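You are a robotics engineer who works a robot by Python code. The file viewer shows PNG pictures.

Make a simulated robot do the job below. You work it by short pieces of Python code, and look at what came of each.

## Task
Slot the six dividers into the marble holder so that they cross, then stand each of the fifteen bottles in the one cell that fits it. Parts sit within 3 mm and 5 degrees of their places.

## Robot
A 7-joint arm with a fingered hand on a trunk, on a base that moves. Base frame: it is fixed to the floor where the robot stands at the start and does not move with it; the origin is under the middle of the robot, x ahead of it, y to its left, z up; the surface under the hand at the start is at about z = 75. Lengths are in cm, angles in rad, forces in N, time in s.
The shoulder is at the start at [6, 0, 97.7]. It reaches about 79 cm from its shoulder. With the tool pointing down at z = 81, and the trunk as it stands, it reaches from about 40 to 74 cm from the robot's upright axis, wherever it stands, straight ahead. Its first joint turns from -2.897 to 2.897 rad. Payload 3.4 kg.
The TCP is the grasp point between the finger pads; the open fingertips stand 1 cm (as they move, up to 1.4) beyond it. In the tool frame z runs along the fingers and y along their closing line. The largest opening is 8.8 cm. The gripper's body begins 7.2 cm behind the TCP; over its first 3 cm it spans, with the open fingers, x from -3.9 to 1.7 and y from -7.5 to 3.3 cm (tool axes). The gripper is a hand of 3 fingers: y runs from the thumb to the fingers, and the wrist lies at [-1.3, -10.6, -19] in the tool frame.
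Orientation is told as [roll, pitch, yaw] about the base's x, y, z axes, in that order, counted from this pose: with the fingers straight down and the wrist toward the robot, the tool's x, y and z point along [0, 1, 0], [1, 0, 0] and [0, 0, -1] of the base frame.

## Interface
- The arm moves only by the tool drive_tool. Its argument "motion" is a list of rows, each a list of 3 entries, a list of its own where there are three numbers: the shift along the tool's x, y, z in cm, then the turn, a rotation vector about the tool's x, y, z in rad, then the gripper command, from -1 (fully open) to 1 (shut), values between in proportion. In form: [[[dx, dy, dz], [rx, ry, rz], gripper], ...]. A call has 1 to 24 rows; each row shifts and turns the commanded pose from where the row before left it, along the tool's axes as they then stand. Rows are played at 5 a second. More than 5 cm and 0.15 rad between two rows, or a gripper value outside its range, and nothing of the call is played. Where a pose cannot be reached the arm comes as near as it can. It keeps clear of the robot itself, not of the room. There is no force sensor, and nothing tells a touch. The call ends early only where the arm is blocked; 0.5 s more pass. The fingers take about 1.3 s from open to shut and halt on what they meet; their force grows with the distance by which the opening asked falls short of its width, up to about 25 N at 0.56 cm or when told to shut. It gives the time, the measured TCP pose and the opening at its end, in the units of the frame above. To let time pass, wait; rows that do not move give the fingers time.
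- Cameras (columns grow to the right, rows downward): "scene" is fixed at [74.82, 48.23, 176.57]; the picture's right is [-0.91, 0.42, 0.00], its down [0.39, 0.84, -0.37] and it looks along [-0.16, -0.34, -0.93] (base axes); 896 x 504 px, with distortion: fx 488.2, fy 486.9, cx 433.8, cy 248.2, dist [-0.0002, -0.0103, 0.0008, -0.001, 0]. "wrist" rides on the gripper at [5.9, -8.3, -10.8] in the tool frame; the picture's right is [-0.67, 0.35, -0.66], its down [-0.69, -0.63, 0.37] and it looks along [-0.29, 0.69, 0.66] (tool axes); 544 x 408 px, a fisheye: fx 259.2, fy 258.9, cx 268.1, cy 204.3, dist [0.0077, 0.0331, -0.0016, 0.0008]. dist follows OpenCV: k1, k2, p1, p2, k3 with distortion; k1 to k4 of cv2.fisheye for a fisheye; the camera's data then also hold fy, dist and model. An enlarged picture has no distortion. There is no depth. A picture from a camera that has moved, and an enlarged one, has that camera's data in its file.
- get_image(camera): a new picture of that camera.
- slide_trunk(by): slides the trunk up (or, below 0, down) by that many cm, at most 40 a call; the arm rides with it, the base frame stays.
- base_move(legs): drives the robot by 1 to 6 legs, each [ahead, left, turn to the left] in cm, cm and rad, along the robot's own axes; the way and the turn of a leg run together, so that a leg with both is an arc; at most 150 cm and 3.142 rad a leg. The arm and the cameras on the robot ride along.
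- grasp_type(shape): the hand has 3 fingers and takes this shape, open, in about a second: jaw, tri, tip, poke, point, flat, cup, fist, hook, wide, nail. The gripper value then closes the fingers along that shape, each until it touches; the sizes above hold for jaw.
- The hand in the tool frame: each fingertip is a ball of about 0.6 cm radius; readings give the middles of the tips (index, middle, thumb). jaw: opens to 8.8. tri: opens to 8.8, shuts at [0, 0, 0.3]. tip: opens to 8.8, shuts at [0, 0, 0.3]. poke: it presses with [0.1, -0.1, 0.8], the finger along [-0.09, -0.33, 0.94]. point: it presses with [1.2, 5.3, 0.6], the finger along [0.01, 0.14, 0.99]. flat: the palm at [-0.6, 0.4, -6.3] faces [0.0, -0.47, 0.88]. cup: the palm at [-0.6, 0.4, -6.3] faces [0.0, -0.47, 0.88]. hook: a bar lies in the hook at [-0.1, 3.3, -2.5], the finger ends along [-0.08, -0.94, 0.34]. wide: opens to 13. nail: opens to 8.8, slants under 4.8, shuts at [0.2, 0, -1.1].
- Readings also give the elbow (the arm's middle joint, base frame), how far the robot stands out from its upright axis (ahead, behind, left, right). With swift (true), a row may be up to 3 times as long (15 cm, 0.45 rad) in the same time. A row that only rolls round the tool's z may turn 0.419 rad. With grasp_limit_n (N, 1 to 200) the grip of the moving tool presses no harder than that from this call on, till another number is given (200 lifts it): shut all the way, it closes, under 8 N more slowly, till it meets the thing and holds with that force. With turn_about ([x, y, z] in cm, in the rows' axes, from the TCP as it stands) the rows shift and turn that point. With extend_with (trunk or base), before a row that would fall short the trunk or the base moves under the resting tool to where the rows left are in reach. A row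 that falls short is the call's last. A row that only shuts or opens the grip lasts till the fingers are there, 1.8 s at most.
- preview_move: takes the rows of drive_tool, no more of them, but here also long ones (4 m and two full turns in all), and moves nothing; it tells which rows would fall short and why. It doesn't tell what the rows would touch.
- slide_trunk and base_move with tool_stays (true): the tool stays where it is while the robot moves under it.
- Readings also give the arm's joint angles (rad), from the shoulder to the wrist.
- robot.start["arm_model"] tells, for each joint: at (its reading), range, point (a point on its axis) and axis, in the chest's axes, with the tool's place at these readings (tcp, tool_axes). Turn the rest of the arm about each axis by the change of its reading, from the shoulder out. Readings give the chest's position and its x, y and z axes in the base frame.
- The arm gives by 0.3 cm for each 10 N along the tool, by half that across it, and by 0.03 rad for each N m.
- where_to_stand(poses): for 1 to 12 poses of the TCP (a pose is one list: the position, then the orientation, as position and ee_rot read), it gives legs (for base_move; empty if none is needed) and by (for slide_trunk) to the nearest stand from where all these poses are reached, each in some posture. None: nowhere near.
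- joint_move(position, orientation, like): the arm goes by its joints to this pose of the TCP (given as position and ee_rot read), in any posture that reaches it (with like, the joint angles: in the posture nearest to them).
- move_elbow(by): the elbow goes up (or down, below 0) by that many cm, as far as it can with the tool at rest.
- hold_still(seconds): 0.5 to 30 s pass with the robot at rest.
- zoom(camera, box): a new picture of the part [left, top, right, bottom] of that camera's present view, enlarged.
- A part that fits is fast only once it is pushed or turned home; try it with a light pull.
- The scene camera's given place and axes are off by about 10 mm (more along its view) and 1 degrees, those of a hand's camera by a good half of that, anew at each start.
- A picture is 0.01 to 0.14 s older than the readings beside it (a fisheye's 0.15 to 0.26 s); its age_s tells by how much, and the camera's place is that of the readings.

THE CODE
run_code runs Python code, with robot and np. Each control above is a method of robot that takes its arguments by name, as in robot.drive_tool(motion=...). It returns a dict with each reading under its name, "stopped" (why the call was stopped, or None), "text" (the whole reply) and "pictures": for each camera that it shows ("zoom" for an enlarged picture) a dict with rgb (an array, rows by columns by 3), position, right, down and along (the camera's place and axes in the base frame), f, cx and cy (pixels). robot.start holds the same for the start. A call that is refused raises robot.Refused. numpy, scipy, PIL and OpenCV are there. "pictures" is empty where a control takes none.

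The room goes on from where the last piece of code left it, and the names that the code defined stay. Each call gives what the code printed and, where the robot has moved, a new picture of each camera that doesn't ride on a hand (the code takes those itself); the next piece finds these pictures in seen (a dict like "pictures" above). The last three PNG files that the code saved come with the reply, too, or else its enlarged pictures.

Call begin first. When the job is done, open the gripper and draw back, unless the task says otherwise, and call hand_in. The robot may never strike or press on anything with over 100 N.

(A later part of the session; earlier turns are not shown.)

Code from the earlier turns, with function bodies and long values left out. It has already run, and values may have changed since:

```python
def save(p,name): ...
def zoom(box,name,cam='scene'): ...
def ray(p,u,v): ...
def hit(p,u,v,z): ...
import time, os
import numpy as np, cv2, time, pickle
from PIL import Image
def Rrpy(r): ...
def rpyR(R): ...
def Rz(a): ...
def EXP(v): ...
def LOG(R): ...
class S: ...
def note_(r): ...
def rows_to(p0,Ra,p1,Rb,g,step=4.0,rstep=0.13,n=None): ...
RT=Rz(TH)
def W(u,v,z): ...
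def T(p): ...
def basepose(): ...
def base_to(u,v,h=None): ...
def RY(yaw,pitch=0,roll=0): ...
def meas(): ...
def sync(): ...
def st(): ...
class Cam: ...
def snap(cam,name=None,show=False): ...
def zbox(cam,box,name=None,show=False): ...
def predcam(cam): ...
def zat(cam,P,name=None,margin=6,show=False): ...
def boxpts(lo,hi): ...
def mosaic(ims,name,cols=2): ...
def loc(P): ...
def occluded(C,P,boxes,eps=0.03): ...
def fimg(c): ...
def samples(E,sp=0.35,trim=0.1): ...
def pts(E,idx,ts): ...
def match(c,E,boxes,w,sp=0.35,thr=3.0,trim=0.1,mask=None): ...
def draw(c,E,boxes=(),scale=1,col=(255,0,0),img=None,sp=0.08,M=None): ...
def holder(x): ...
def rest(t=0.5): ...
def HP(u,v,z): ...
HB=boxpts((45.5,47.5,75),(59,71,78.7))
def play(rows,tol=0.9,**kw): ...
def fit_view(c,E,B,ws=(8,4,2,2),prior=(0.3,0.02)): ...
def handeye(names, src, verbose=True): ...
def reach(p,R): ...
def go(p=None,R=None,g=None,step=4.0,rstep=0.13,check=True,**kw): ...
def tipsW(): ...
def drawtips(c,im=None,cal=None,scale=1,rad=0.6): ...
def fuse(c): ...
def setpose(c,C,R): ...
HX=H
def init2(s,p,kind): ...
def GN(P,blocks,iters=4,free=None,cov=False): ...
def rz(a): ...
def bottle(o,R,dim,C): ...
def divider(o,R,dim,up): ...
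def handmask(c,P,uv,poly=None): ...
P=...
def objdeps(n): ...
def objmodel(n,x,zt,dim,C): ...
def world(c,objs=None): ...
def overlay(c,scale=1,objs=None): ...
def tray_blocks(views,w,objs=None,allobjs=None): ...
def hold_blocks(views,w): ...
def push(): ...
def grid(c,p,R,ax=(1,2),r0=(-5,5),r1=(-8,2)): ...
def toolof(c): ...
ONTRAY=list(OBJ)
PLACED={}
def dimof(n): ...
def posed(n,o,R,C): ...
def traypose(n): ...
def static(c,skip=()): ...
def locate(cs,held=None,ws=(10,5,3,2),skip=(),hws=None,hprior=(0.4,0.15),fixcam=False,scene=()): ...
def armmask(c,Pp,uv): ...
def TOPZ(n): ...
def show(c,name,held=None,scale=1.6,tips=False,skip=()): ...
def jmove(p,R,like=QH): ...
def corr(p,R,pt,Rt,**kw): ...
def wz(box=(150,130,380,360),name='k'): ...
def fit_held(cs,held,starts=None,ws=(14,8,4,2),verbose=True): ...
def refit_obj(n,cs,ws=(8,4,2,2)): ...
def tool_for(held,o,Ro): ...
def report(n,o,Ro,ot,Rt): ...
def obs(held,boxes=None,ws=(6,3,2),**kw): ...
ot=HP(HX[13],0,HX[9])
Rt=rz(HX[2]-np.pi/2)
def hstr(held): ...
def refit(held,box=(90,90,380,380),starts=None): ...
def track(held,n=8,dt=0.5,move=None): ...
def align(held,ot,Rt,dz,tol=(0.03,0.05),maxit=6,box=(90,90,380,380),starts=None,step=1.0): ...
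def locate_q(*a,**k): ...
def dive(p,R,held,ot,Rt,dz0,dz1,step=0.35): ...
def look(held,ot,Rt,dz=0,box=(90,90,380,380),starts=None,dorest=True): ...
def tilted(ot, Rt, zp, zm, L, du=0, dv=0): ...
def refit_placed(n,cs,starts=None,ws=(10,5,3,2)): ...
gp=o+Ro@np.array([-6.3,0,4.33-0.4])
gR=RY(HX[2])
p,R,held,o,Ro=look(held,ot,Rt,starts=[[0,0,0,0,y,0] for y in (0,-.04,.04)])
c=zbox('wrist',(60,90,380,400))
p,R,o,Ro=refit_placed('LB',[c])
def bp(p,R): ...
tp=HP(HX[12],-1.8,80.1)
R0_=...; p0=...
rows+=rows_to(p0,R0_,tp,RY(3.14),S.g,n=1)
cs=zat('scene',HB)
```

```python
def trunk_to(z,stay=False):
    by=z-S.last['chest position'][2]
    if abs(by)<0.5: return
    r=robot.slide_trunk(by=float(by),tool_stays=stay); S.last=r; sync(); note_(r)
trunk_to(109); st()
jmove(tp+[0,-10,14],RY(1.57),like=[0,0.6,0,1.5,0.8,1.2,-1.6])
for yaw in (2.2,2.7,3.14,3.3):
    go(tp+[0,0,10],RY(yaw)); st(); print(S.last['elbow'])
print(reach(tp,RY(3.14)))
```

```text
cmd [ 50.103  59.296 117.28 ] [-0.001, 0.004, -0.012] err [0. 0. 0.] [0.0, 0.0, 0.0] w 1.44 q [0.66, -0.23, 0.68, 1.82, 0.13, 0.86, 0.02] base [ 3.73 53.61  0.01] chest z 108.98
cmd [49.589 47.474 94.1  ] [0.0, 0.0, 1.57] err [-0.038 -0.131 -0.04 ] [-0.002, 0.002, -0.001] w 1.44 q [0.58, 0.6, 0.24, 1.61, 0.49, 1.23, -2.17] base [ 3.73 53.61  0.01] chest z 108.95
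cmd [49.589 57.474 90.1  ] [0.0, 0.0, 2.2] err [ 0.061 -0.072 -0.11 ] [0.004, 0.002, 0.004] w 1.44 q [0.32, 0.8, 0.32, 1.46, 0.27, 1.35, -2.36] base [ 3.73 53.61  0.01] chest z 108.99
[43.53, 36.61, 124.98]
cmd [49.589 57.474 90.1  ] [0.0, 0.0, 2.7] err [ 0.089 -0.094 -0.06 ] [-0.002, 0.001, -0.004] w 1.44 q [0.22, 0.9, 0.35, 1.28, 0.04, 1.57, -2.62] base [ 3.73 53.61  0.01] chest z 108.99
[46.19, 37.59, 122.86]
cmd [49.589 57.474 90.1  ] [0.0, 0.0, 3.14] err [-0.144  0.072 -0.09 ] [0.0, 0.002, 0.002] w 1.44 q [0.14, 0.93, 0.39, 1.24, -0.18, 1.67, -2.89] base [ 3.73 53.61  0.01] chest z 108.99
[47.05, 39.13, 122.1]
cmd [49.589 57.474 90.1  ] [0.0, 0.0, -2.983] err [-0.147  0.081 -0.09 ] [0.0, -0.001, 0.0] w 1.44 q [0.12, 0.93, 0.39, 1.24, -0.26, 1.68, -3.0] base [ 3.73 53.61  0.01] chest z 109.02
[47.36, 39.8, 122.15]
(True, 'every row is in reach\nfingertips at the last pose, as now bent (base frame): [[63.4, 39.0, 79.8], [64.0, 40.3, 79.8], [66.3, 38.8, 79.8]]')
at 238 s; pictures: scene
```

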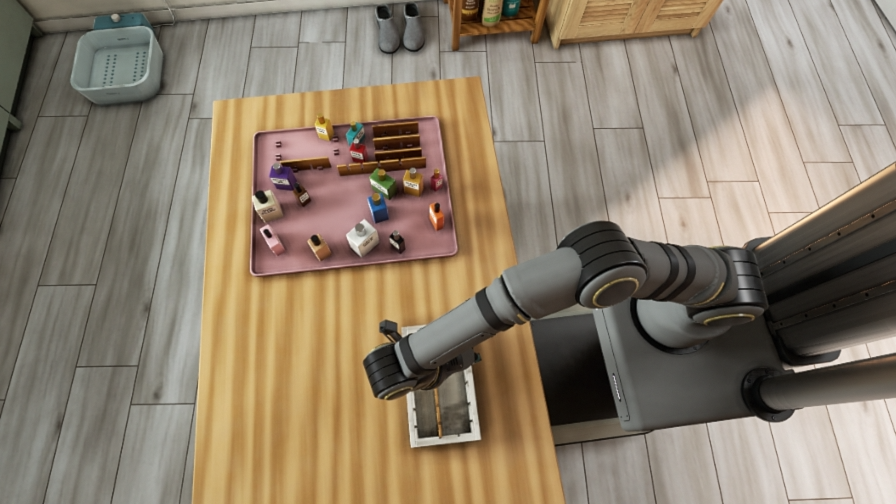

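```python
go(tp+[2,-6,14],RY(1.57))
base_to(4,6,0)
def approach(gp,gR,g,heights=(4,1.8,0),box=(110,110,380,380),skip=()):
    go(gp+[0,0,heights[0]+4],gR,g=g); go(gp+[0,0,heights[0]],gR,step=2)
    for h in heights[1:]:
        rest(); c=zbox('wrist',box); p,R=locate_q([c],ws=(8,4,2),skip=skip); print('  at',p-gp,np.round(LOG(R@gR.T),3).tolist(),S.msg[:32])
        corr(p,R,gp+[0,0,h],gR,step=0.8)
    rest(); c=zbox('wrist',box); p,R=locate_q([c],ws=(8,4,2),skip=skip); print('  at',p-gp,np.round(LOG(R@gR.T),3).tolist(),S.msg[:32]); S.cs=[c]
    return p,R
o,Ro=traypose('LA'); gp=o+Ro@np.array([1.8,0,4.33-0.5]); gR=RY(P['LA'][2]-np.pi/2); print(gp,rpyR(gR))
p,R=approach(gp,gR,0.75,heights=(5,3,1.7)); st(); print(S.last['fingertips']); show(S.cs[0],'a.png',tips=True);
```

```text
base [ 4.341  5.87  -0.004]
[58.033  8.333 79.332] [0.    0.    1.576]
  at [ 0.076 -0.037  4.767] [0.003, 0.001, -0.004] loc: n 2028 0 med px [0.24] d [ 
  at [0.015 0.129 3.144] [0.002, 0.002, 0.005] loc: n 1746 0 med px [0.24] d [ 
  at [-0.073 -0.018  1.842] [-0.007, 0.003, -0.004] loc: n 1550 0 med px [0.22] d [ 
cmd [57.943  8.241 81.121] [-0.003, 0.005, 1.575] err [-0.075 -0.01   0.259] [-0.001, 0.006, -0.001] w 0.9 q [0.32, 1.09, 0.26, 1.23, 0.48, 1.02, -2.05] base [ 4.34  5.89 -0.  ] chest z 109.09
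[[0.72, 1.17, 0.43], [-0.78, 1.23, 0.33], [0.0, -1.22, 0.26]]
at 250 s; pictures: scene, a.png
```

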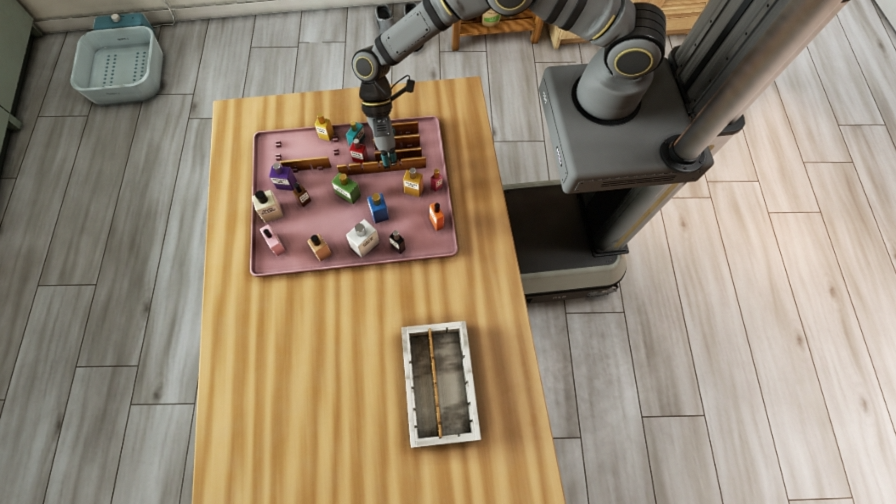

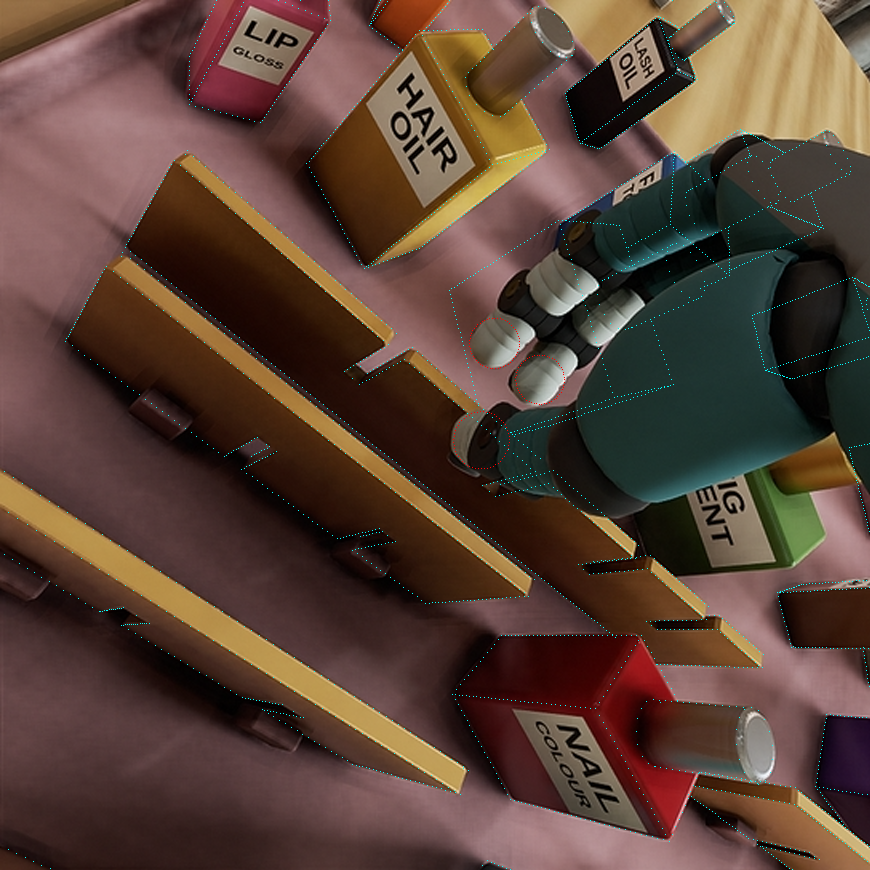

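```python
import glob
fs=sorted(glob.glob('*_zoom.png'),key=lambda f:int(f.split('_')[0]))[-3:]; print(fs)
mosaic([np.array(Image.open(f).convert('RGB')) for f in fs],'a.png',3)
for l in S.log[-12:]: print(l[0],T(l[2]),np.round(l[3],2))
cs=zbox('scene',[290,140,440,250],'n1'); show(cs,'b.png',scale=1.3);
```

```text
[]
Traceback (most recent call last):
  File "code44", line 3, in <module>
    mosaic([np.array(Image.open(f).convert('RGB')) for f in fs],'a.png',3)
    ~~~~~~^^^^^^^^^^^^^^^^^^^^^^^^^^^^^^^^^^^^^^^^^^^^^^^^^^^^^^^^^^^^^^^^
ValueError: max() iterable argument is empty
at 250 s; pictures: none, as the robot has not moved
```

```python
print(os.getcwd(),sorted(os.listdir('.'))[:8],len(os.listdir('.')))
for l in S.log[-12:]: print(l[0],T(l[2]),np.round(l[3],2))
cs=zbox('scene',[290,140,440,250],'n1'); show(cs,'b.png',scale=1.3);
```

```text
/workdir/runs/start0 ['.link', '.mark', '.new', '.shown', 'a.png', 'b.png', 'c.png', 'e1.png'] 20
[49.589 57.474 90.1  ] [49.678 57.379 90.04 ] [0.   0.   2.38]
[49.589 57.474 90.1  ] [49.445 57.545 90.01 ] [ 0.   -0.    2.83]
[49.589 57.474 90.1  ] [49.442 57.555 90.01 ] [0.   0.   2.98]
[51.589 51.474 94.1  ] [51.633 51.369 94.05 ] [0.   0.   1.25]
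[51.56   3.065 94.11 ] [51.56   3.065 94.11 ] [0.   0.   1.25]
[58.033  8.333 88.332] [58.323  8.222 88.18 ] [ 0.   -0.    1.26]
[58.033  8.333 84.332] [58.095  8.179 84.17 ] [ 0.   -0.    1.26]
[58.033  8.333 84.332] [58.082  8.185 84.18 ] [ 0.   -0.    1.26]
[57.957  8.37  82.564] [57.957  8.344 82.58 ] [ 0.   -0.    1.27]
[57.957  8.37  82.564] [57.947  8.373 82.58 ] [ 0.   -0.    1.27]
[57.943  8.241 81.121] [57.858  8.228 81.38 ] [0.   0.01 1.26]
[57.943  8.241 81.121] [57.867  8.231 81.38 ] [0.   0.01 1.26]
at 250 s; pictures: b.png
```

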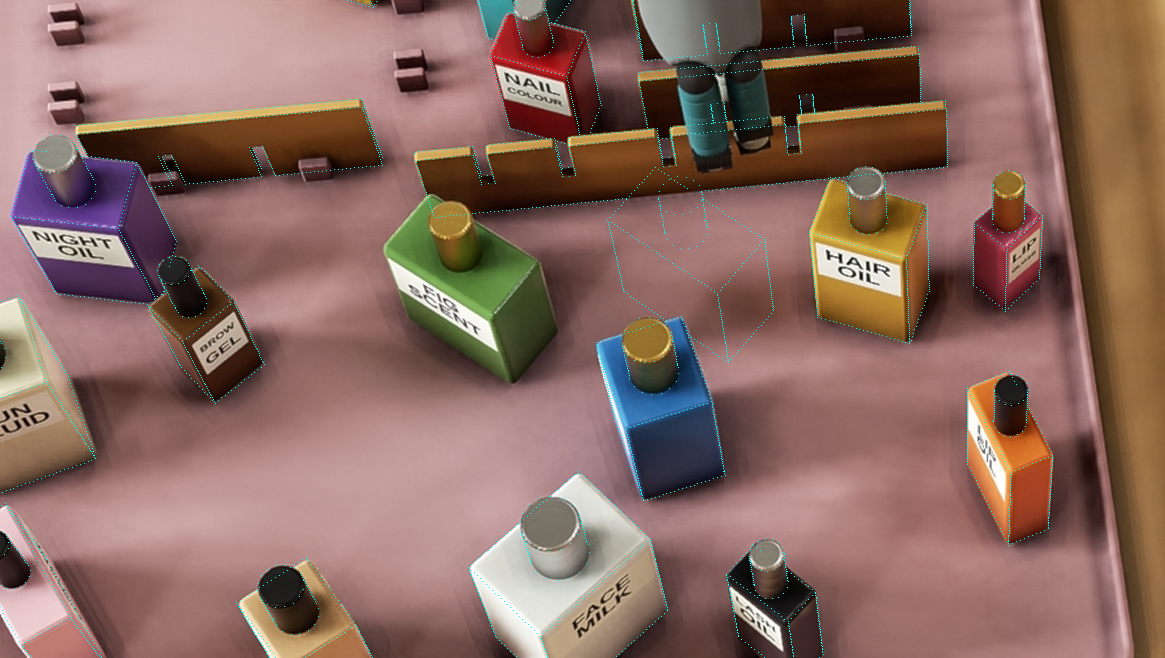

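```python
q=cs.hit(450/1.3,219/1.3,P['zt'][0]+P['fig_d'][2]+P['fig_d'][4]); old=P['fig'].copy(); P['fig'][:2]=q[:2]; P['fig']=refit_obj('fig',[cs,S.cs[0]]); print(old,P['fig'])
corr(p,R,gp+[0,0,0.8],gR,step=0.5); rest(); c=zbox('wrist',(110,110,380,380)); p,R=locate_q([c],ws=(5,3,2)); print(p-gp)
corr(p,R,gp,gR,step=0.5); rest(); c=zbox('wrist',(110,110,380,380)); p,R=locate_q([c],ws=(5,3,2)); print(p-gp)
if abs(p-gp)[1]>0.06: corr(p,R,gp,gR); rest(); c=zbox('wrist',(110,110,380,380)); p,R=locate_q([c],ws=(5,3,2)); print(p-gp)
r=go(g=1.0,grasp_limit_n=6); r=rest(); print(r['grip_width'],r['fingertips'])
ONTRAY.remove('LA'); o,Ro=traypose('LA'); held=('LA',R.T@(o-p),R.T@Ro)
D0=np.diag([1.,-1,-1])
p,R,held,o,Ro=refit(held,starts=[[0,0,0,x,0,z] for z in (0,-.07,.07,-.14,.14) for x in (0,)]); show(S.cs[0],'a.png',('LA',o,Ro));
```

```text
fig moved [0.036 0.032 0.001] n 346 med [0.45, 0.32]
[59.943 13.56  -0.746] [68.508 13.693 -0.745]
[-0.069  0.031  0.707]
[0.057 0.059 0.044]
0.01 [[0.7, 0.6, 0.28], [-0.73, 0.6, 0.41], [-0.02, -0.71, 0.21]]
loc: n 1397 0 med px [0.29] d [ 0.082 -0.016 -0.099 -0.001  0.    -0.001] tool [58.093  8.396 79.367] [0.0019, -0.0015, 1.5718]
scores [204, 95, 137, 48, 37] h [-0.023  0.106 -0.063  0.041 -0.007  0.016]
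loc: n 1390 388 med px [0.15, 0.29] d [ 0.082 -0.014 -0.1   -0.001  0.    -0.001] tool [58.093  8.396 79.365] [0.0019, -0.0014, 1.5718]
held [-1.752 -0.095  3.797] [ 0.041  0.005 -0.021] [[0.7, 0.6, 0.28], [-0.73, 0.6, 0.41], [-0.02, -0.71, 0.21]]
at 254 s; pictures: scene, a.png
```

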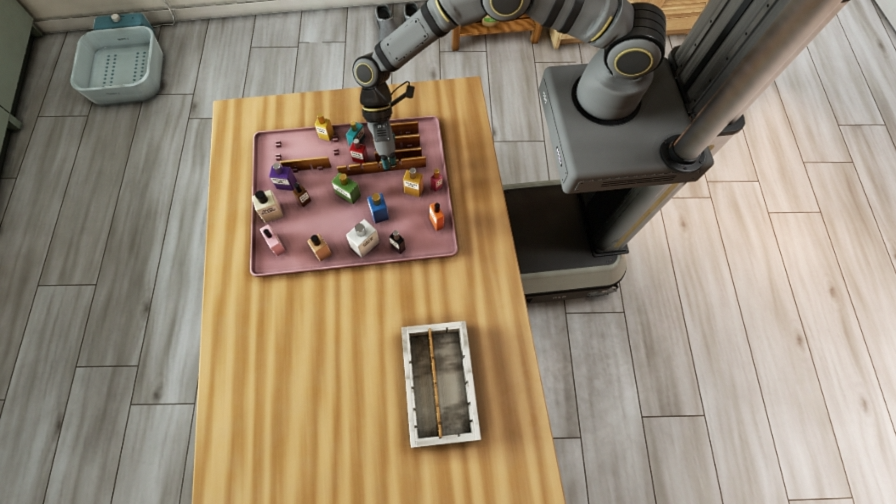

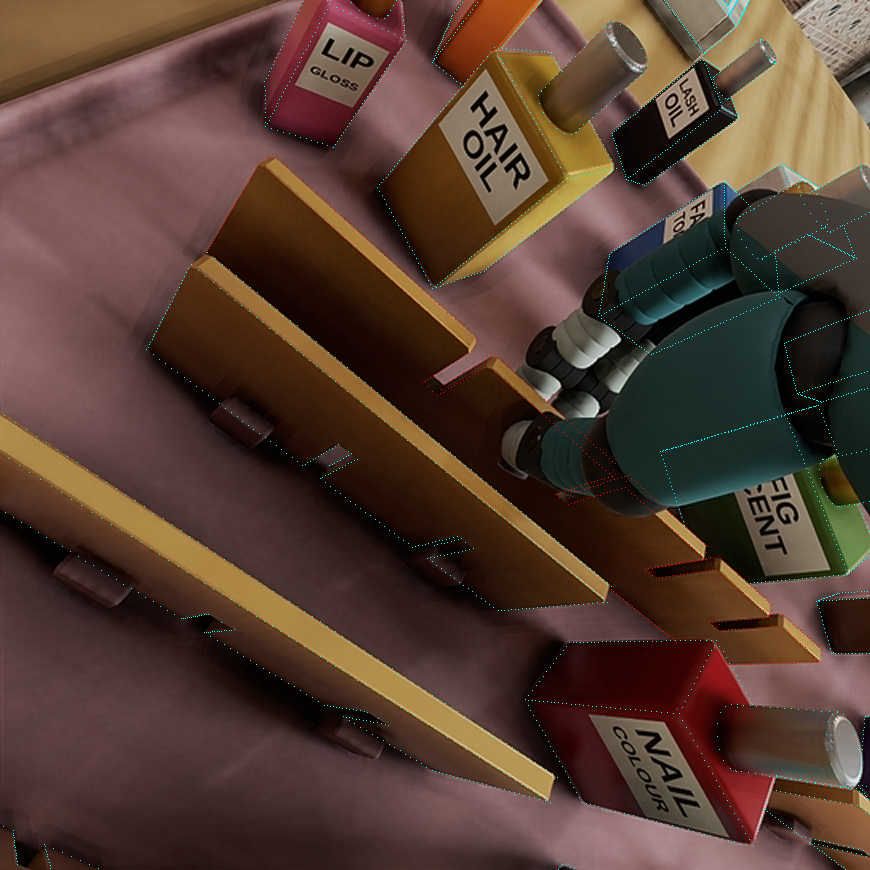

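```python
go(S.p+[0,0,1],step=0.4); rest(); p,R,held,o,Ro=refit(held,starts=[[0,0,0,0,y,z] for z in (0,-.07,.07) for y in (0,.06)]); print(o)
if o[2]>76.1:
    go(S.p+[0,0,12],step=1.5); rest(); p,R,held,o,Ro=refit(held,starts=[[0,0,0,0,y,z] for z in (0,-.07,.07) for y in (0,.06)]); print(o)
    held=track(held,3,1.0)
show(S.cs[0],'a.png',('LA',o,Ro));
```

```text
loc: n 1538 0 med px [0.31] d [ 0.019  0.06  -0.026 -0.001 -0.    -0.001] tool [58.205  8.296 80.405] [0.002, -0.0014, 1.5718]
scores [266, 95, 190, 148, 72, 43] h [ 0.003 -0.015  0.103  0.006 -0.059 -0.004]
loc: n 1525 487 med px [0.11, 0.31] d [ 0.019  0.06  -0.026 -0.001 -0.    -0.001] tool [58.205  8.296 80.405] [0.002, -0.0014, 1.5718]
held [-1.542 -0.14   3.885] [ 0.048  0.064 -0.016] [[0.7, 0.6, 0.28], [-0.73, 0.6, 0.41], [-0.02, -0.71, 0.21]]
[59.74   8.163 76.517]
loc: n 3410 0 med px [0.25] d [ 0.069 -0.07  -0.061  0.001  0.001 -0.001] tool [58.199  8.235 92.279] [0.0025, -0.0029, 1.5721]
scores [263, 263, 178, 183, 105, 72] h [-0.001  0.001  0.009  0.001 -0.    -0.001]
loc: n 3335 504 med px [0.15, 0.24] d [ 0.067 -0.07  -0.061  0.001  0.001 -0.001] tool [58.198  8.235 92.279] [0.0024, -0.0029, 1.5721]
held [-1.545 -0.142  3.894] [ 0.049  0.064 -0.015] [[0.7, 0.6, 0.28], [-0.73, 0.6, 0.41], [-0.02, -0.71, 0.21]]
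[59.734  8.107 88.381]
259.5 [-1.542 -0.142  3.893] [ 0.048  0.064 -0.015] 0.01
260.5 [-1.541 -0.142  3.892] [ 0.048  0.064 -0.015] 0.01
261.5 [-1.567 -0.15   3.89 ] [ 0.057  0.051 -0.027] 0.01
at 261 s; pictures: scene, a.png
```

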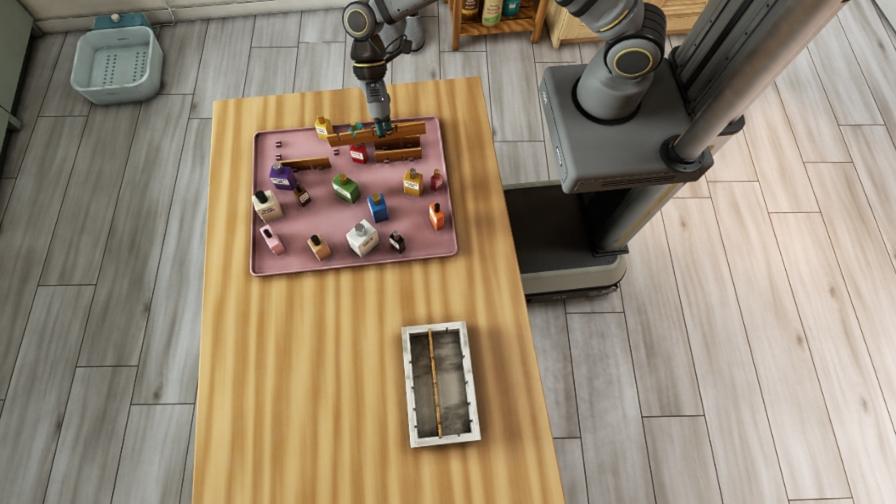

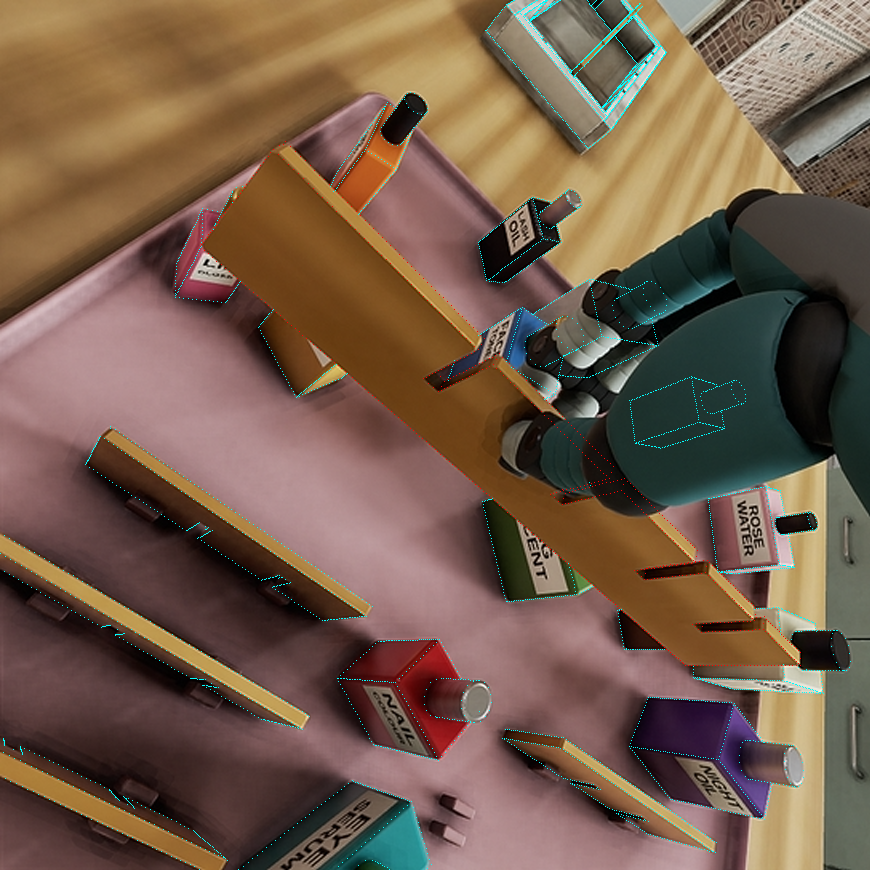

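```python
go(S.p+[-7,0,2],step=2)
base_to(4,47,0)
ot=HP(HX[12],0,HX[9]); Rt=rz(HX[2]-np.pi/2)
pt,Rtool=tool_for(held,ot+[0,0,6],Rt); print(pt,rpyR(Rtool))
go(pt+[0,0,5],RY(2.3),step=2,rstep=0.1); go(pt+[0,0,4],Rtool,step=2,rstep=0.1); st()
p,R,held,o,Ro=look(held,ot,Rt)
corr(p,R,*tool_for(held,ot+[0,0,5.2],Rt),step=1.5)
p,R,held,o,Ro=look(held,ot,Rt); st(); show(S.cs[0],'a.png',('LA',o,Ro));
```

```text
base [ 3.231 45.528  0.011]
[49.613 57.512 86.071] [-0.05  -0.058  3.105]
cmd [49.613 57.512 90.071] [-0.05, -0.058, 3.105] err [0.088 0.054 0.089] [-0.004, -0.006, -0.002] w 0.01 q [0.0, 1.07, 0.44, 1.02, -0.1, 1.76, -2.75] base [ 3.23 45.51  0.01] chest z 109.12
  end+ [ 0.009 -0.004 10.37 ] end- [ 0.301 -0.017  9.72 ] top [ 0.107  0.125 10.043] rot [-0.0315, -0.011, -0.0139]
   [-1.487 -0.23   3.92 ] [ 0.065  0.078 -0.014] loc: n 1207 492 med px [0.14, 0.28] d [-0.016
  end+ [0.115 0.083 5.041] end- [-0.006  0.082  4.948] top [0.046 0.102 4.994] rot [-0.0045, -0.0019, 0.0059]
   [-1.473 -0.238  3.927] [ 0.066  0.082 -0.013] loc: n 814 491 med px [0.13, 0.35] d [ 0.117 
cmd [49.524 57.403 85.172] [-0.081, -0.069, 3.121] err [ 0.133  0.138 -0.122] [-0.007, -0.006, 0.001] w 0.01 q [-0.0, 1.18, 0.43, 0.98, -0.12, 1.69, -2.8] base [ 3.22 45.52  0.01] chest z 109.12
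at 272 s; pictures: scene, a.png
```

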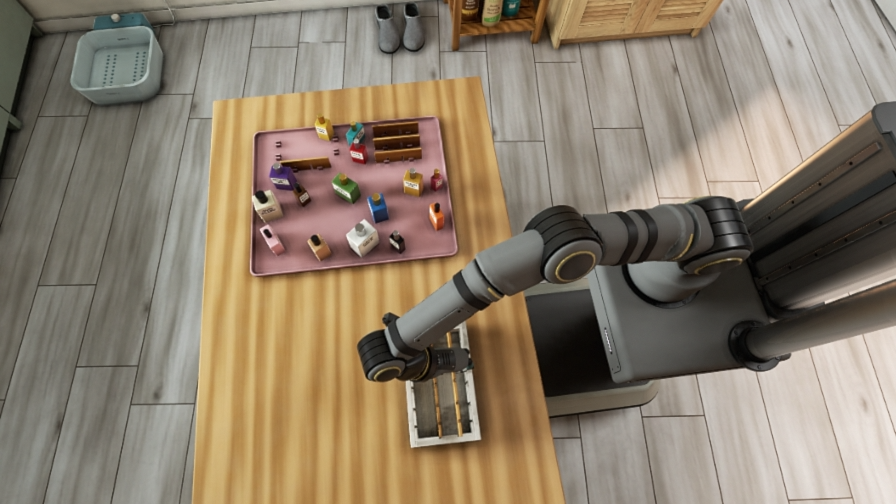

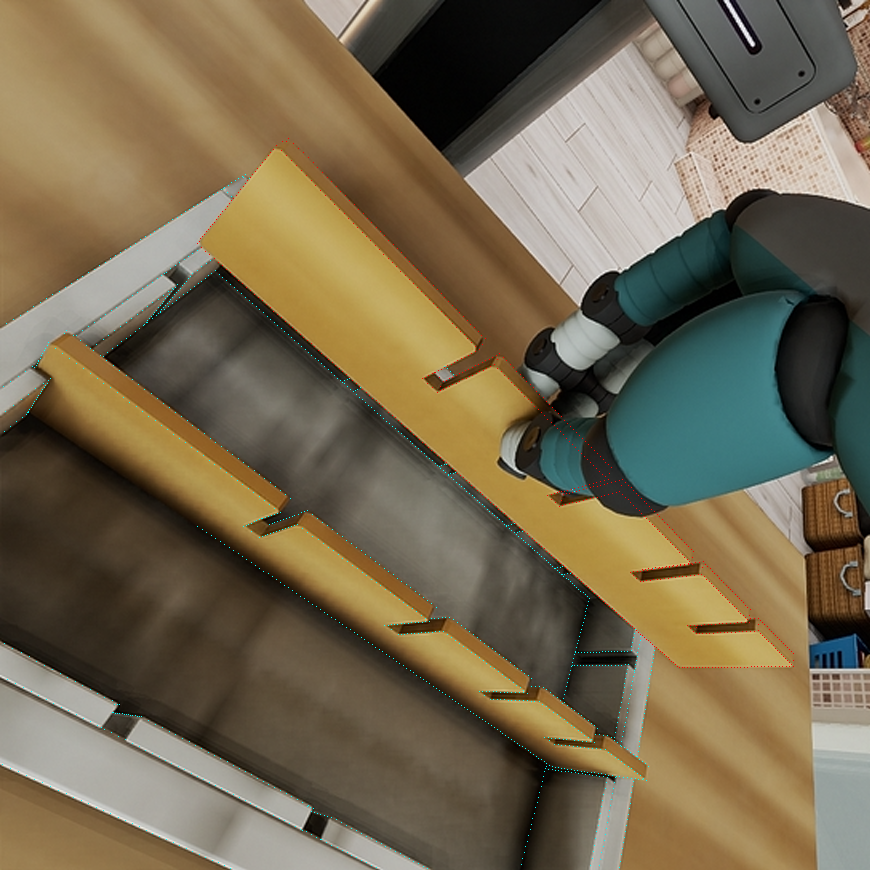

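```python
def laterr(Rt):
    A=(rz(HX[2]).T@Rt)[:2]; e=S.e
    return np.abs(e[:2,:2]@A[:,1]).max(),np.abs(e[:2,:2]@A[:,0]).max()
def hover(state,ot,Rt,dz,tol=(0.045,0.06),maxit=6,**kw):
    p,R,held,o,Ro=state
    for it in range(maxit):
        corr(p,R,*tool_for(held,ot+[0,0,dz],Rt),step=0.7)
        p,R,held,o,Ro=look(held,ot,Rt,**kw); la,lo=laterr(Rt)
        if la<tol[0] and lo<tol[1] and abs(S.e[0,2]-S.e[1,2])<0.2: return True,(p,R,held,o,Ro)
    return False,(p,R,held,o,Ro)
ok,stt=hover((p,R,held,o,Ro),ot,Rt,3.3); p,R,held,o,Ro=stt; print(ok)
if ok:
    dive(p,R,held,ot,Rt,S.e[:2,2].mean(),2.5); p,R,held,o,Ro=look(held,ot,Rt)
show(S.cs[0],'a.png',('LA',o,Ro));
```

```text
end+ [-0.118  0.033  3.374] end- [-0.056  0.033  3.431] top [-0.057  0.021  3.403] rot [0.0028, 0.0069, -0.003]
   [-1.468 -0.239  3.925] [ 0.066  0.083 -0.013] loc: n 680 482 med px [0.15, 0.37] d [ 0.095 
  end+ [-0.043  0.163  3.027] end- [0.076 0.155 3.568] top [0.107 0.046 3.295] rot [0.0263, 0.0207, -0.0055]
   [-1.572 -0.185  3.935] [ 0.044  0.058 -0.011] loc: n 695 486 med px [0.15, 0.38] d [ 0.089 
  end+ [-0.029 -0.06   3.391] end- [-0.093 -0.06   3.287] top [-0.069 -0.038  3.339] rot [-0.005, -0.0018, 0.0031]
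   [-1.574 -0.173  3.941] [ 0.042  0.058 -0.012] loc: n 686 497 med px [0.14, 0.39] d [ 0.069 
  end+ [-0.095  0.039  3.281] end- [-0.066  0.038  3.343] top [-0.075  0.026  3.312] rot [0.003, 0.0011, -0.0014]
   [-1.564 -0.189  3.933] [ 0.048  0.059 -0.008] loc: n 682 489 med px [0.13, 0.38] d [ 0.098 
  end+ [ 0.    -0.014  3.313] end- [ 0.032 -0.014  3.376] top [ 0.017 -0.027  3.344] rot [0.003, 0.0003, -0.0015]
   [-1.564 -0.189  3.934] [ 0.048  0.059 -0.008] loc: n 691 490 med px [0.14, 0.36] d [ 0.105 
True
  end+ [ 0.075 -0.301  2.986] end- [ 0.028 -0.331  1.878] top [ 0.023 -0.085  2.426] rot [-0.0533, -0.006, 0.0024]
   [-1.399 -0.183  4.001] [ 0.048  0.105 -0.011] loc: n 706 500 med px [0.16, 0.38] d [ 0.088
at 280 s; pictures: scene, a.png
```

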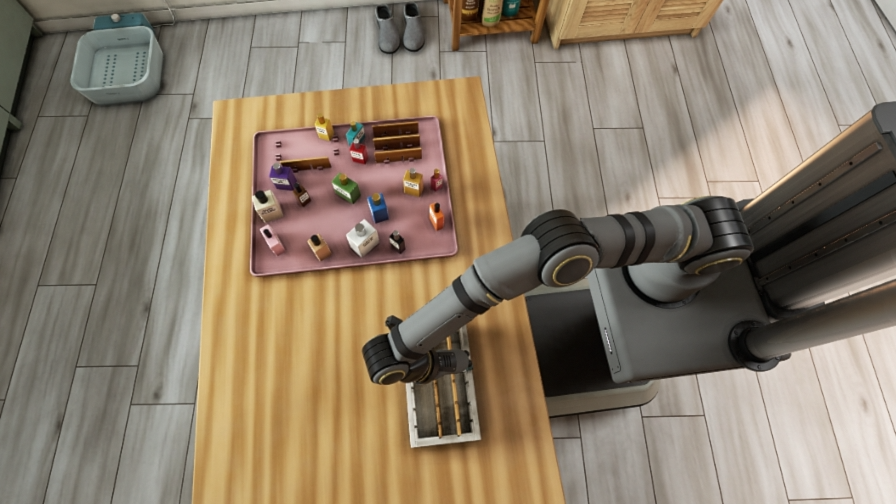

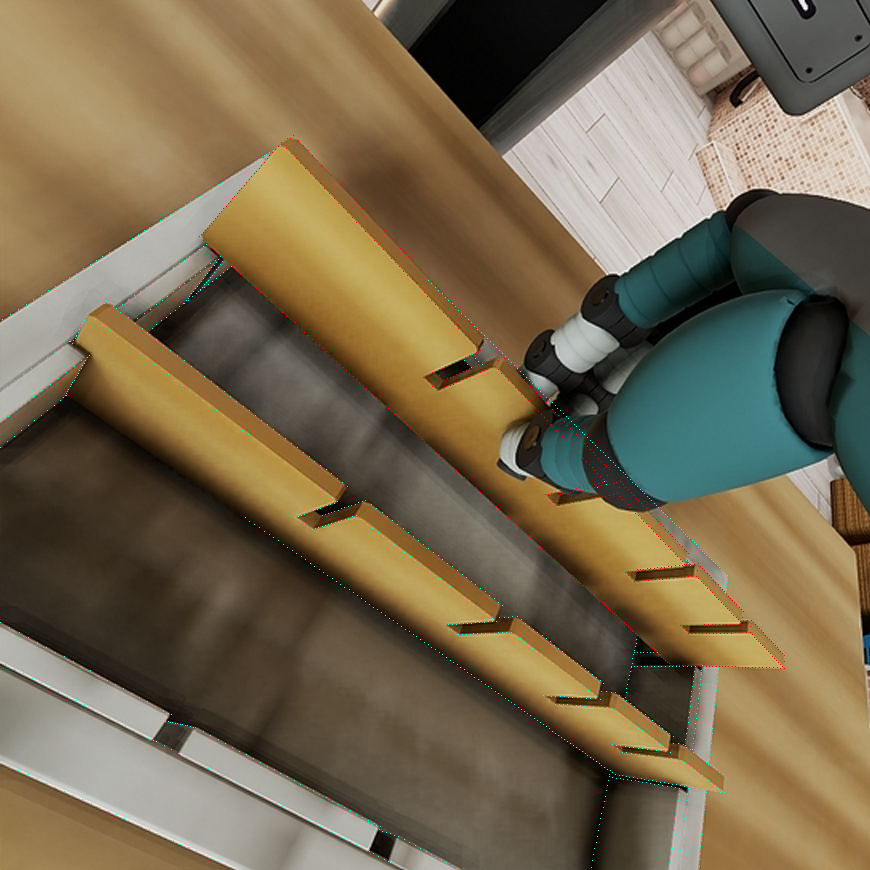

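```python
def fix_end(state,ot,Rt,L,maxit=5,**kw):
    p,R,held,o,Ro=state
    for it in range(maxit):
        z=S.e[:2,2]
        if z.max()<2.8: return True,(p,R,held,o,Ro)
        hi=int(np.argmax(z)); la=np.abs(S.e[hi,:2]@(rz(HX[2]).T@Rt)[:2,:2])
        zz=np.array([2.35,2.35]); zz[hi]=2.6 if (la[1]<0.05 and la[0]<0.08) else 3.0
        o2,R2=tilted(ot,Rt,zz[0],zz[1],L); corr(p,R,*tool_for(held,o2,R2),step=0.3)
        p,R,held,o,Ro=look(held,ot,Rt,**kw)
    return S.e[:2,2].max()<2.8,(p,R,held,o,Ro)
ok,stt=fix_end((p,R,held,o,Ro),ot,Rt,20.8); p,R,held,o,Ro=stt; print(ok); show(S.cs[0],'a.png',('LA',o,Ro));
```

```text
end+ [0.038 0.053 2.753] end- [0.006 0.052 2.561] top [0.049 0.092 2.657] rot [-0.0092, 0.0065, 0.0015]
   [-1.438 -0.186  3.971] [ 0.048  0.086 -0.01 ] loc: n 694 502 med px [0.14, 0.39] d [ 0.105 
True
at 281 s; pictures: scene, a.png
```

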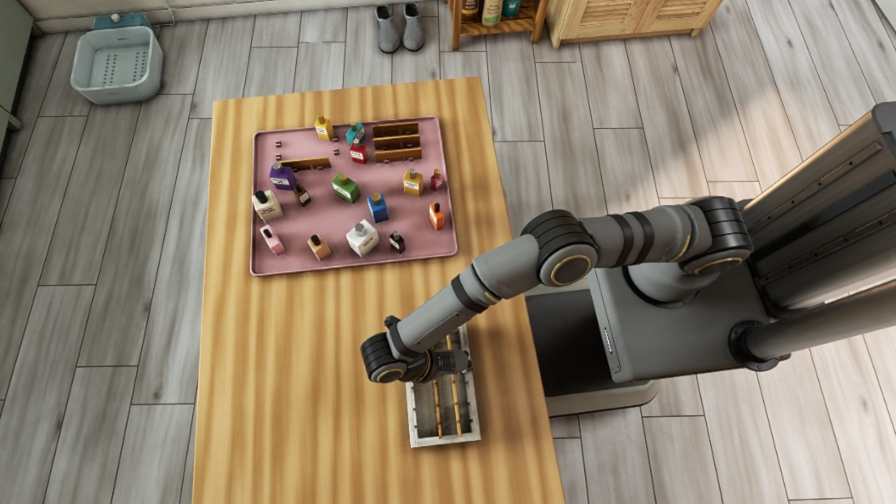

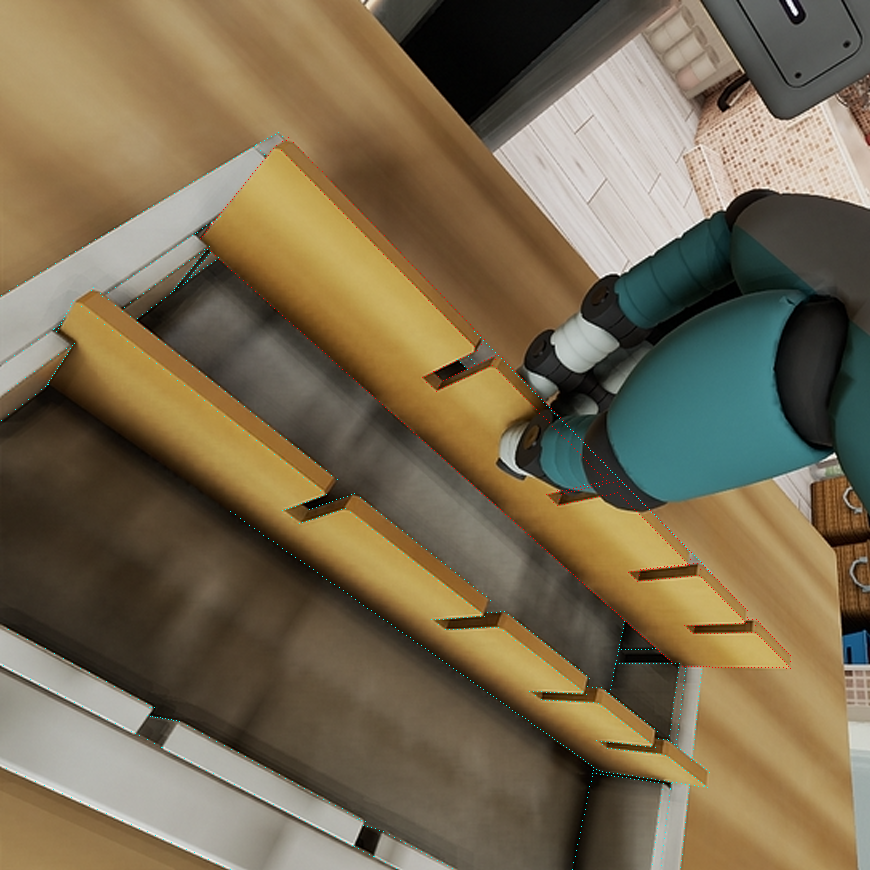

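```python
def sink(state,ot,Rt,stepz=0.5,zend=0.0,maxit=9,**kw):
    p,R,held,o,Ro=state
    for it in range(maxit):
        z=S.e[:2,2].mean()
        if S.e[:2,2].max()<zend+0.12: return True,(p,R,held,o,Ro)
        zt=max(zend-0.03,z-stepz)
        corr(p,R,*tool_for(held,ot+[0,0,zt],Rt),step=0.25)
        p,R,held,o,Ro=look(held,ot,Rt,**kw)
        if abs(S.e[0,2]-S.e[1,2])>0.75 or (S.e[:2,2].mean()>z-0.1 and z>zend+0.3): break
    return False,(p,R,held,o,Ro)
ok,stt=sink((p,R,held,o,Ro),ot,Rt); p,R,held,o,Ro=stt; print(ok); st(); show(S.cs[0],'a.png',('LA',o,Ro));
```

```text
end+ [-0.044  0.066  2.015] end- [0.002 0.06  2.535] top [-0.04  -0.045  2.274] rot [0.0249, -0.0046, -0.0023]
   [-1.514 -0.194  3.926] [ 0.051  0.058 -0.007] loc: n 716 498 med px [0.15, 0.4] d [ 0.143 -
  end+ [-0.033  0.102  1.311] end- [0.005 0.066 2.528] top [ 0.012 -0.169  1.912] rot [0.0586, 0.0054, -0.0017]
   [-1.663 -0.152  3.844] [ 0.041  0.007 -0.008] loc: n 753 495 med px [0.16, 0.38] d [ 0.107 
False
cmd [49.535 57.435 81.764] [-0.062, -0.048, 3.121] err [0.032 0.024 0.096] [0.003, -0.004, 0.001] w 0.01 q [-0.01, 1.24, 0.41, 0.98, -0.14, 1.62, -2.81] base [ 3.23 45.51  0.01] chest z 109.12
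at 283 s; pictures: scene, a.png
```

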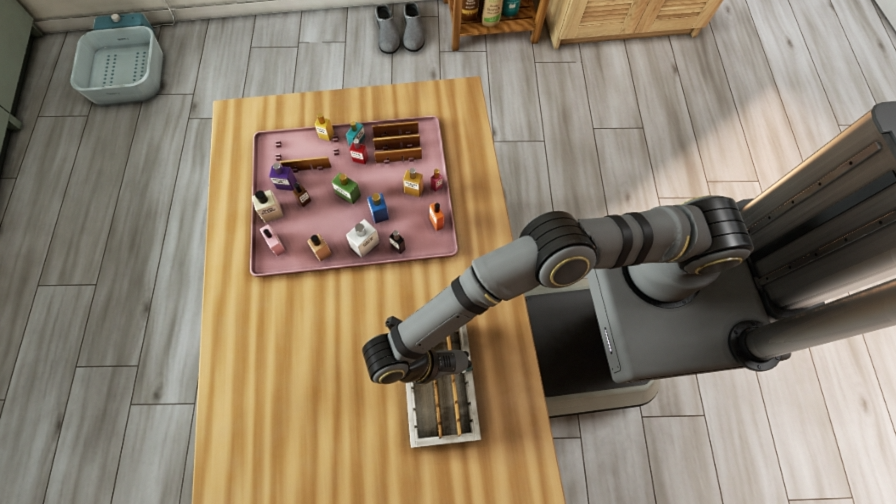

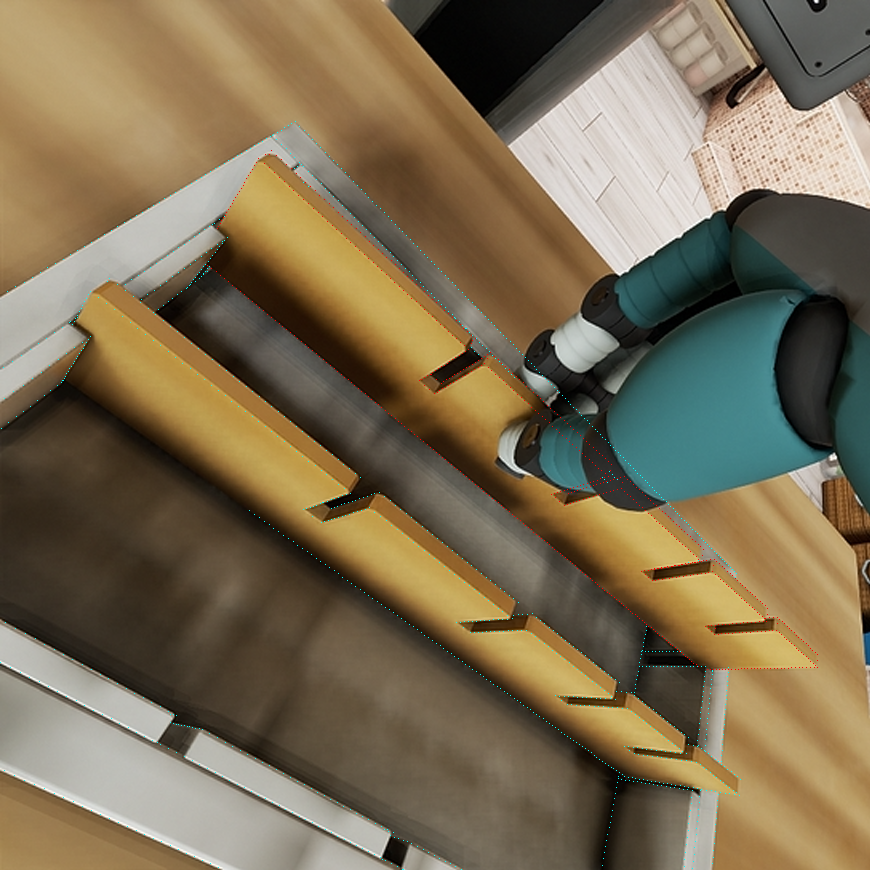

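```python
go(S.p+rz(HX[2])@np.array([0,-0.06,0.45]),step=0.2); p,R,held,o,Ro=look(held,ot,Rt)
ot2=ot+rz(HX[2])@np.array([0,-0.04,0])
corr(p,R,*tool_for(held,ot2+[0,0,2.2],Rt),step=0.2); p,R,held,o,Ro=look(held,ot,Rt)
```

```text
end+ [-0.041  0.065  2.074] end- [0.004 0.06  2.526] top [-0.037 -0.032  2.299] rot [0.0217, -0.0046, -0.0022]
   [-1.586 -0.19   3.908] [ 0.052  0.043 -0.007] loc: n 719 497 med px [0.16, 0.39] d [ 0.138 
  end+ [ 0.014 -0.045  2.392] end- [-0.07  -0.05   1.938] top [-0.047  0.047  2.164] rot [-0.0219, -0.0042, 0.0041]
   [-1.563 -0.191  3.937] [ 0.054  0.06  -0.013] loc: n 713 499 med px [0.15, 0.39] d [ 0.143
at 286 s; pictures: scene, 525_zoom.png, 528_zoom.png
```

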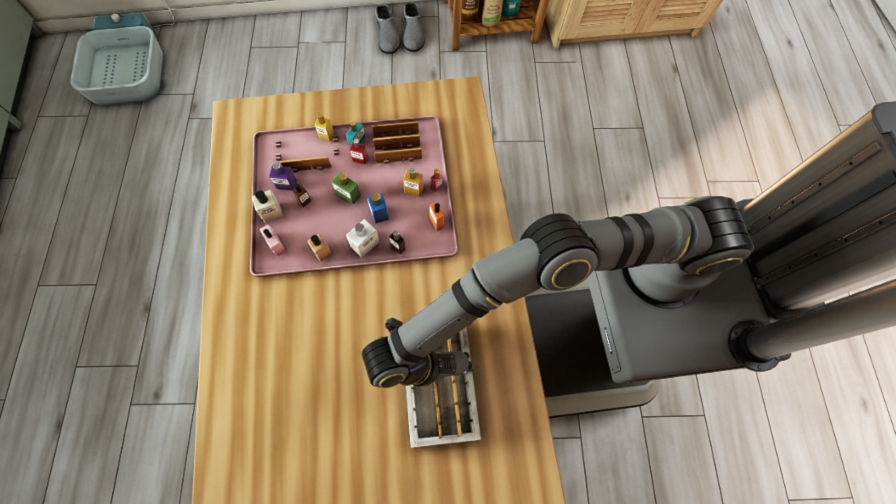

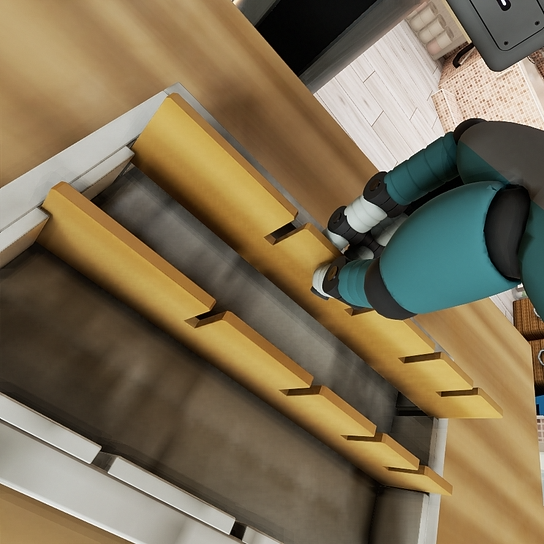

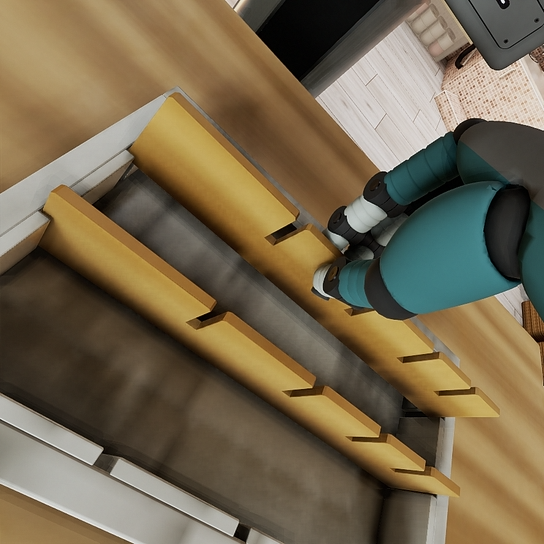

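```python
def sink(state,ot,Rt,stepz=0.5,zend=0.0,maxit=12,bias=-0.0,**kw):
    p,R,held,o,Ro=state
    for it in range(maxit):
        z=S.e[:2,2].mean(); dz=S.e[0,2]-S.e[1,2]
        if S.e[:2,2].max()<zend+0.14: return True,(p,R,held,o,Ro)
        if abs(dz)>1.3: break
        zt=max(zend-0.05,z-stepz) if abs(dz)<0.5 else z
        sh=bias-np.clip(dz*0.06,-0.05,0.05)
        corr(p,R,*tool_for(held,ot+Rt[:,0]*sh+[0,0,zt],Rt),step=0.25)
        p,R,held,o,Ro=look(held,ot,Rt,**kw)
    return False,(p,R,held,o,Ro)
ok,stt=sink((p,R,held,o,Ro),ot,Rt,bias=0.015); p,R,held,o,Ro=stt; print(ok); st(); show(S.cs[0],'a.png',('LA',o,Ro));
```

```text
end+ [-0.036  0.056  1.575] end- [-0.071  0.056  1.667] top [-0.056  0.037  1.621] rot [0.0044, -0.0006, 0.0017]
   [-1.581 -0.21   3.925] [ 0.059  0.054 -0.011] loc: n 727 497 med px [0.17, 0.4] d [ 0.056 -
  end+ [-0.048  0.075  0.864] end- [-0.075  0.06   1.657] top [-0.033 -0.098  1.257] rot [0.0382, 0.0061, 0.0014]
   [-1.692 -0.168  3.863] [ 0.053  0.019 -0.02 ] loc: n 776 486 med px [0.17, 0.38] d [ 0.039 
  end+ [ 0.012 -0.066  1.405] end- [-0.009 -0.068  1.128] top [ 0.085 -0.009  1.265] rot [-0.0131, 0.0194, 0.0009]
   [-1.652 -0.108  3.907] [ 0.036  0.035 -0.018] loc: n 809 481 med px [0.17, 0.38] d [ 0.078 
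  end+ [ 0.053 -0.076  1.105] end- [ 0.018 -0.099  0.136] top [0.013 0.114 0.616] rot [-0.0466, -0.0048, 0.0018]
   [-1.608 -0.125  3.946] [ 0.039  0.077 -0.019] loc: n 821 455 med px [0.18, 0.37] d [ 0.044 
  end+ [ 0.038 -0.073  0.901] end- [-0.006 -0.084  0.205] top [0.046 0.066 0.551] rot [-0.0334, 0.0074, 0.002]
   [-1.426 -0.098  4.004] [ 0.031  0.109 -0.019] loc: n 816 452 med px [0.16, 0.37] d [ 0.042 
  end+ [-0.032 -0.019  0.335] end- [ 0.03  -0.023  0.704] top [-0.049 -0.098  0.519] rot [0.0176, -0.0111, -0.003]
   [-1.469 -0.159  3.986] [ 0.046  0.092 -0.014] loc: n 805 473 med px [0.18, 0.36] d [ 0.084 
  end+ [ 0.032 -0.015 -0.001] end- [ 0.021 -0.015  0.157] top [ 0.03  -0.048  0.078] rot [0.0076, 0.0007, 0.0005]
   [-1.464 -0.148  3.98 ] [ 0.044  0.09  -0.018] loc: n 814 455 med px [0.28, 0.34] d [ 0.063 
  end+ [ 0.033 -0.045  0.005] end- [ 0.013 -0.045  0.021] top [-0.071 -0.048  0.012] rot [0.0005, -0.0218, 0.001]
   [-1.458 -0.232  3.934] [ 0.068  0.088 -0.019] loc: n 809 456 med px [0.27, 0.34] d [ 0.067 
True
cmd [49.572 57.293 79.945] [-0.088, -0.041, 3.114] err [0.018 0.226 0.155] [0.002, 0.003, 0.0] w 0.01 q [0.0, 1.28, 0.42, 0.96, -0.14, 1.59, -2.83] base [ 3.23 45.51  0.01] chest z 109.12
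at 296 s; pictures: scene, a.png
```

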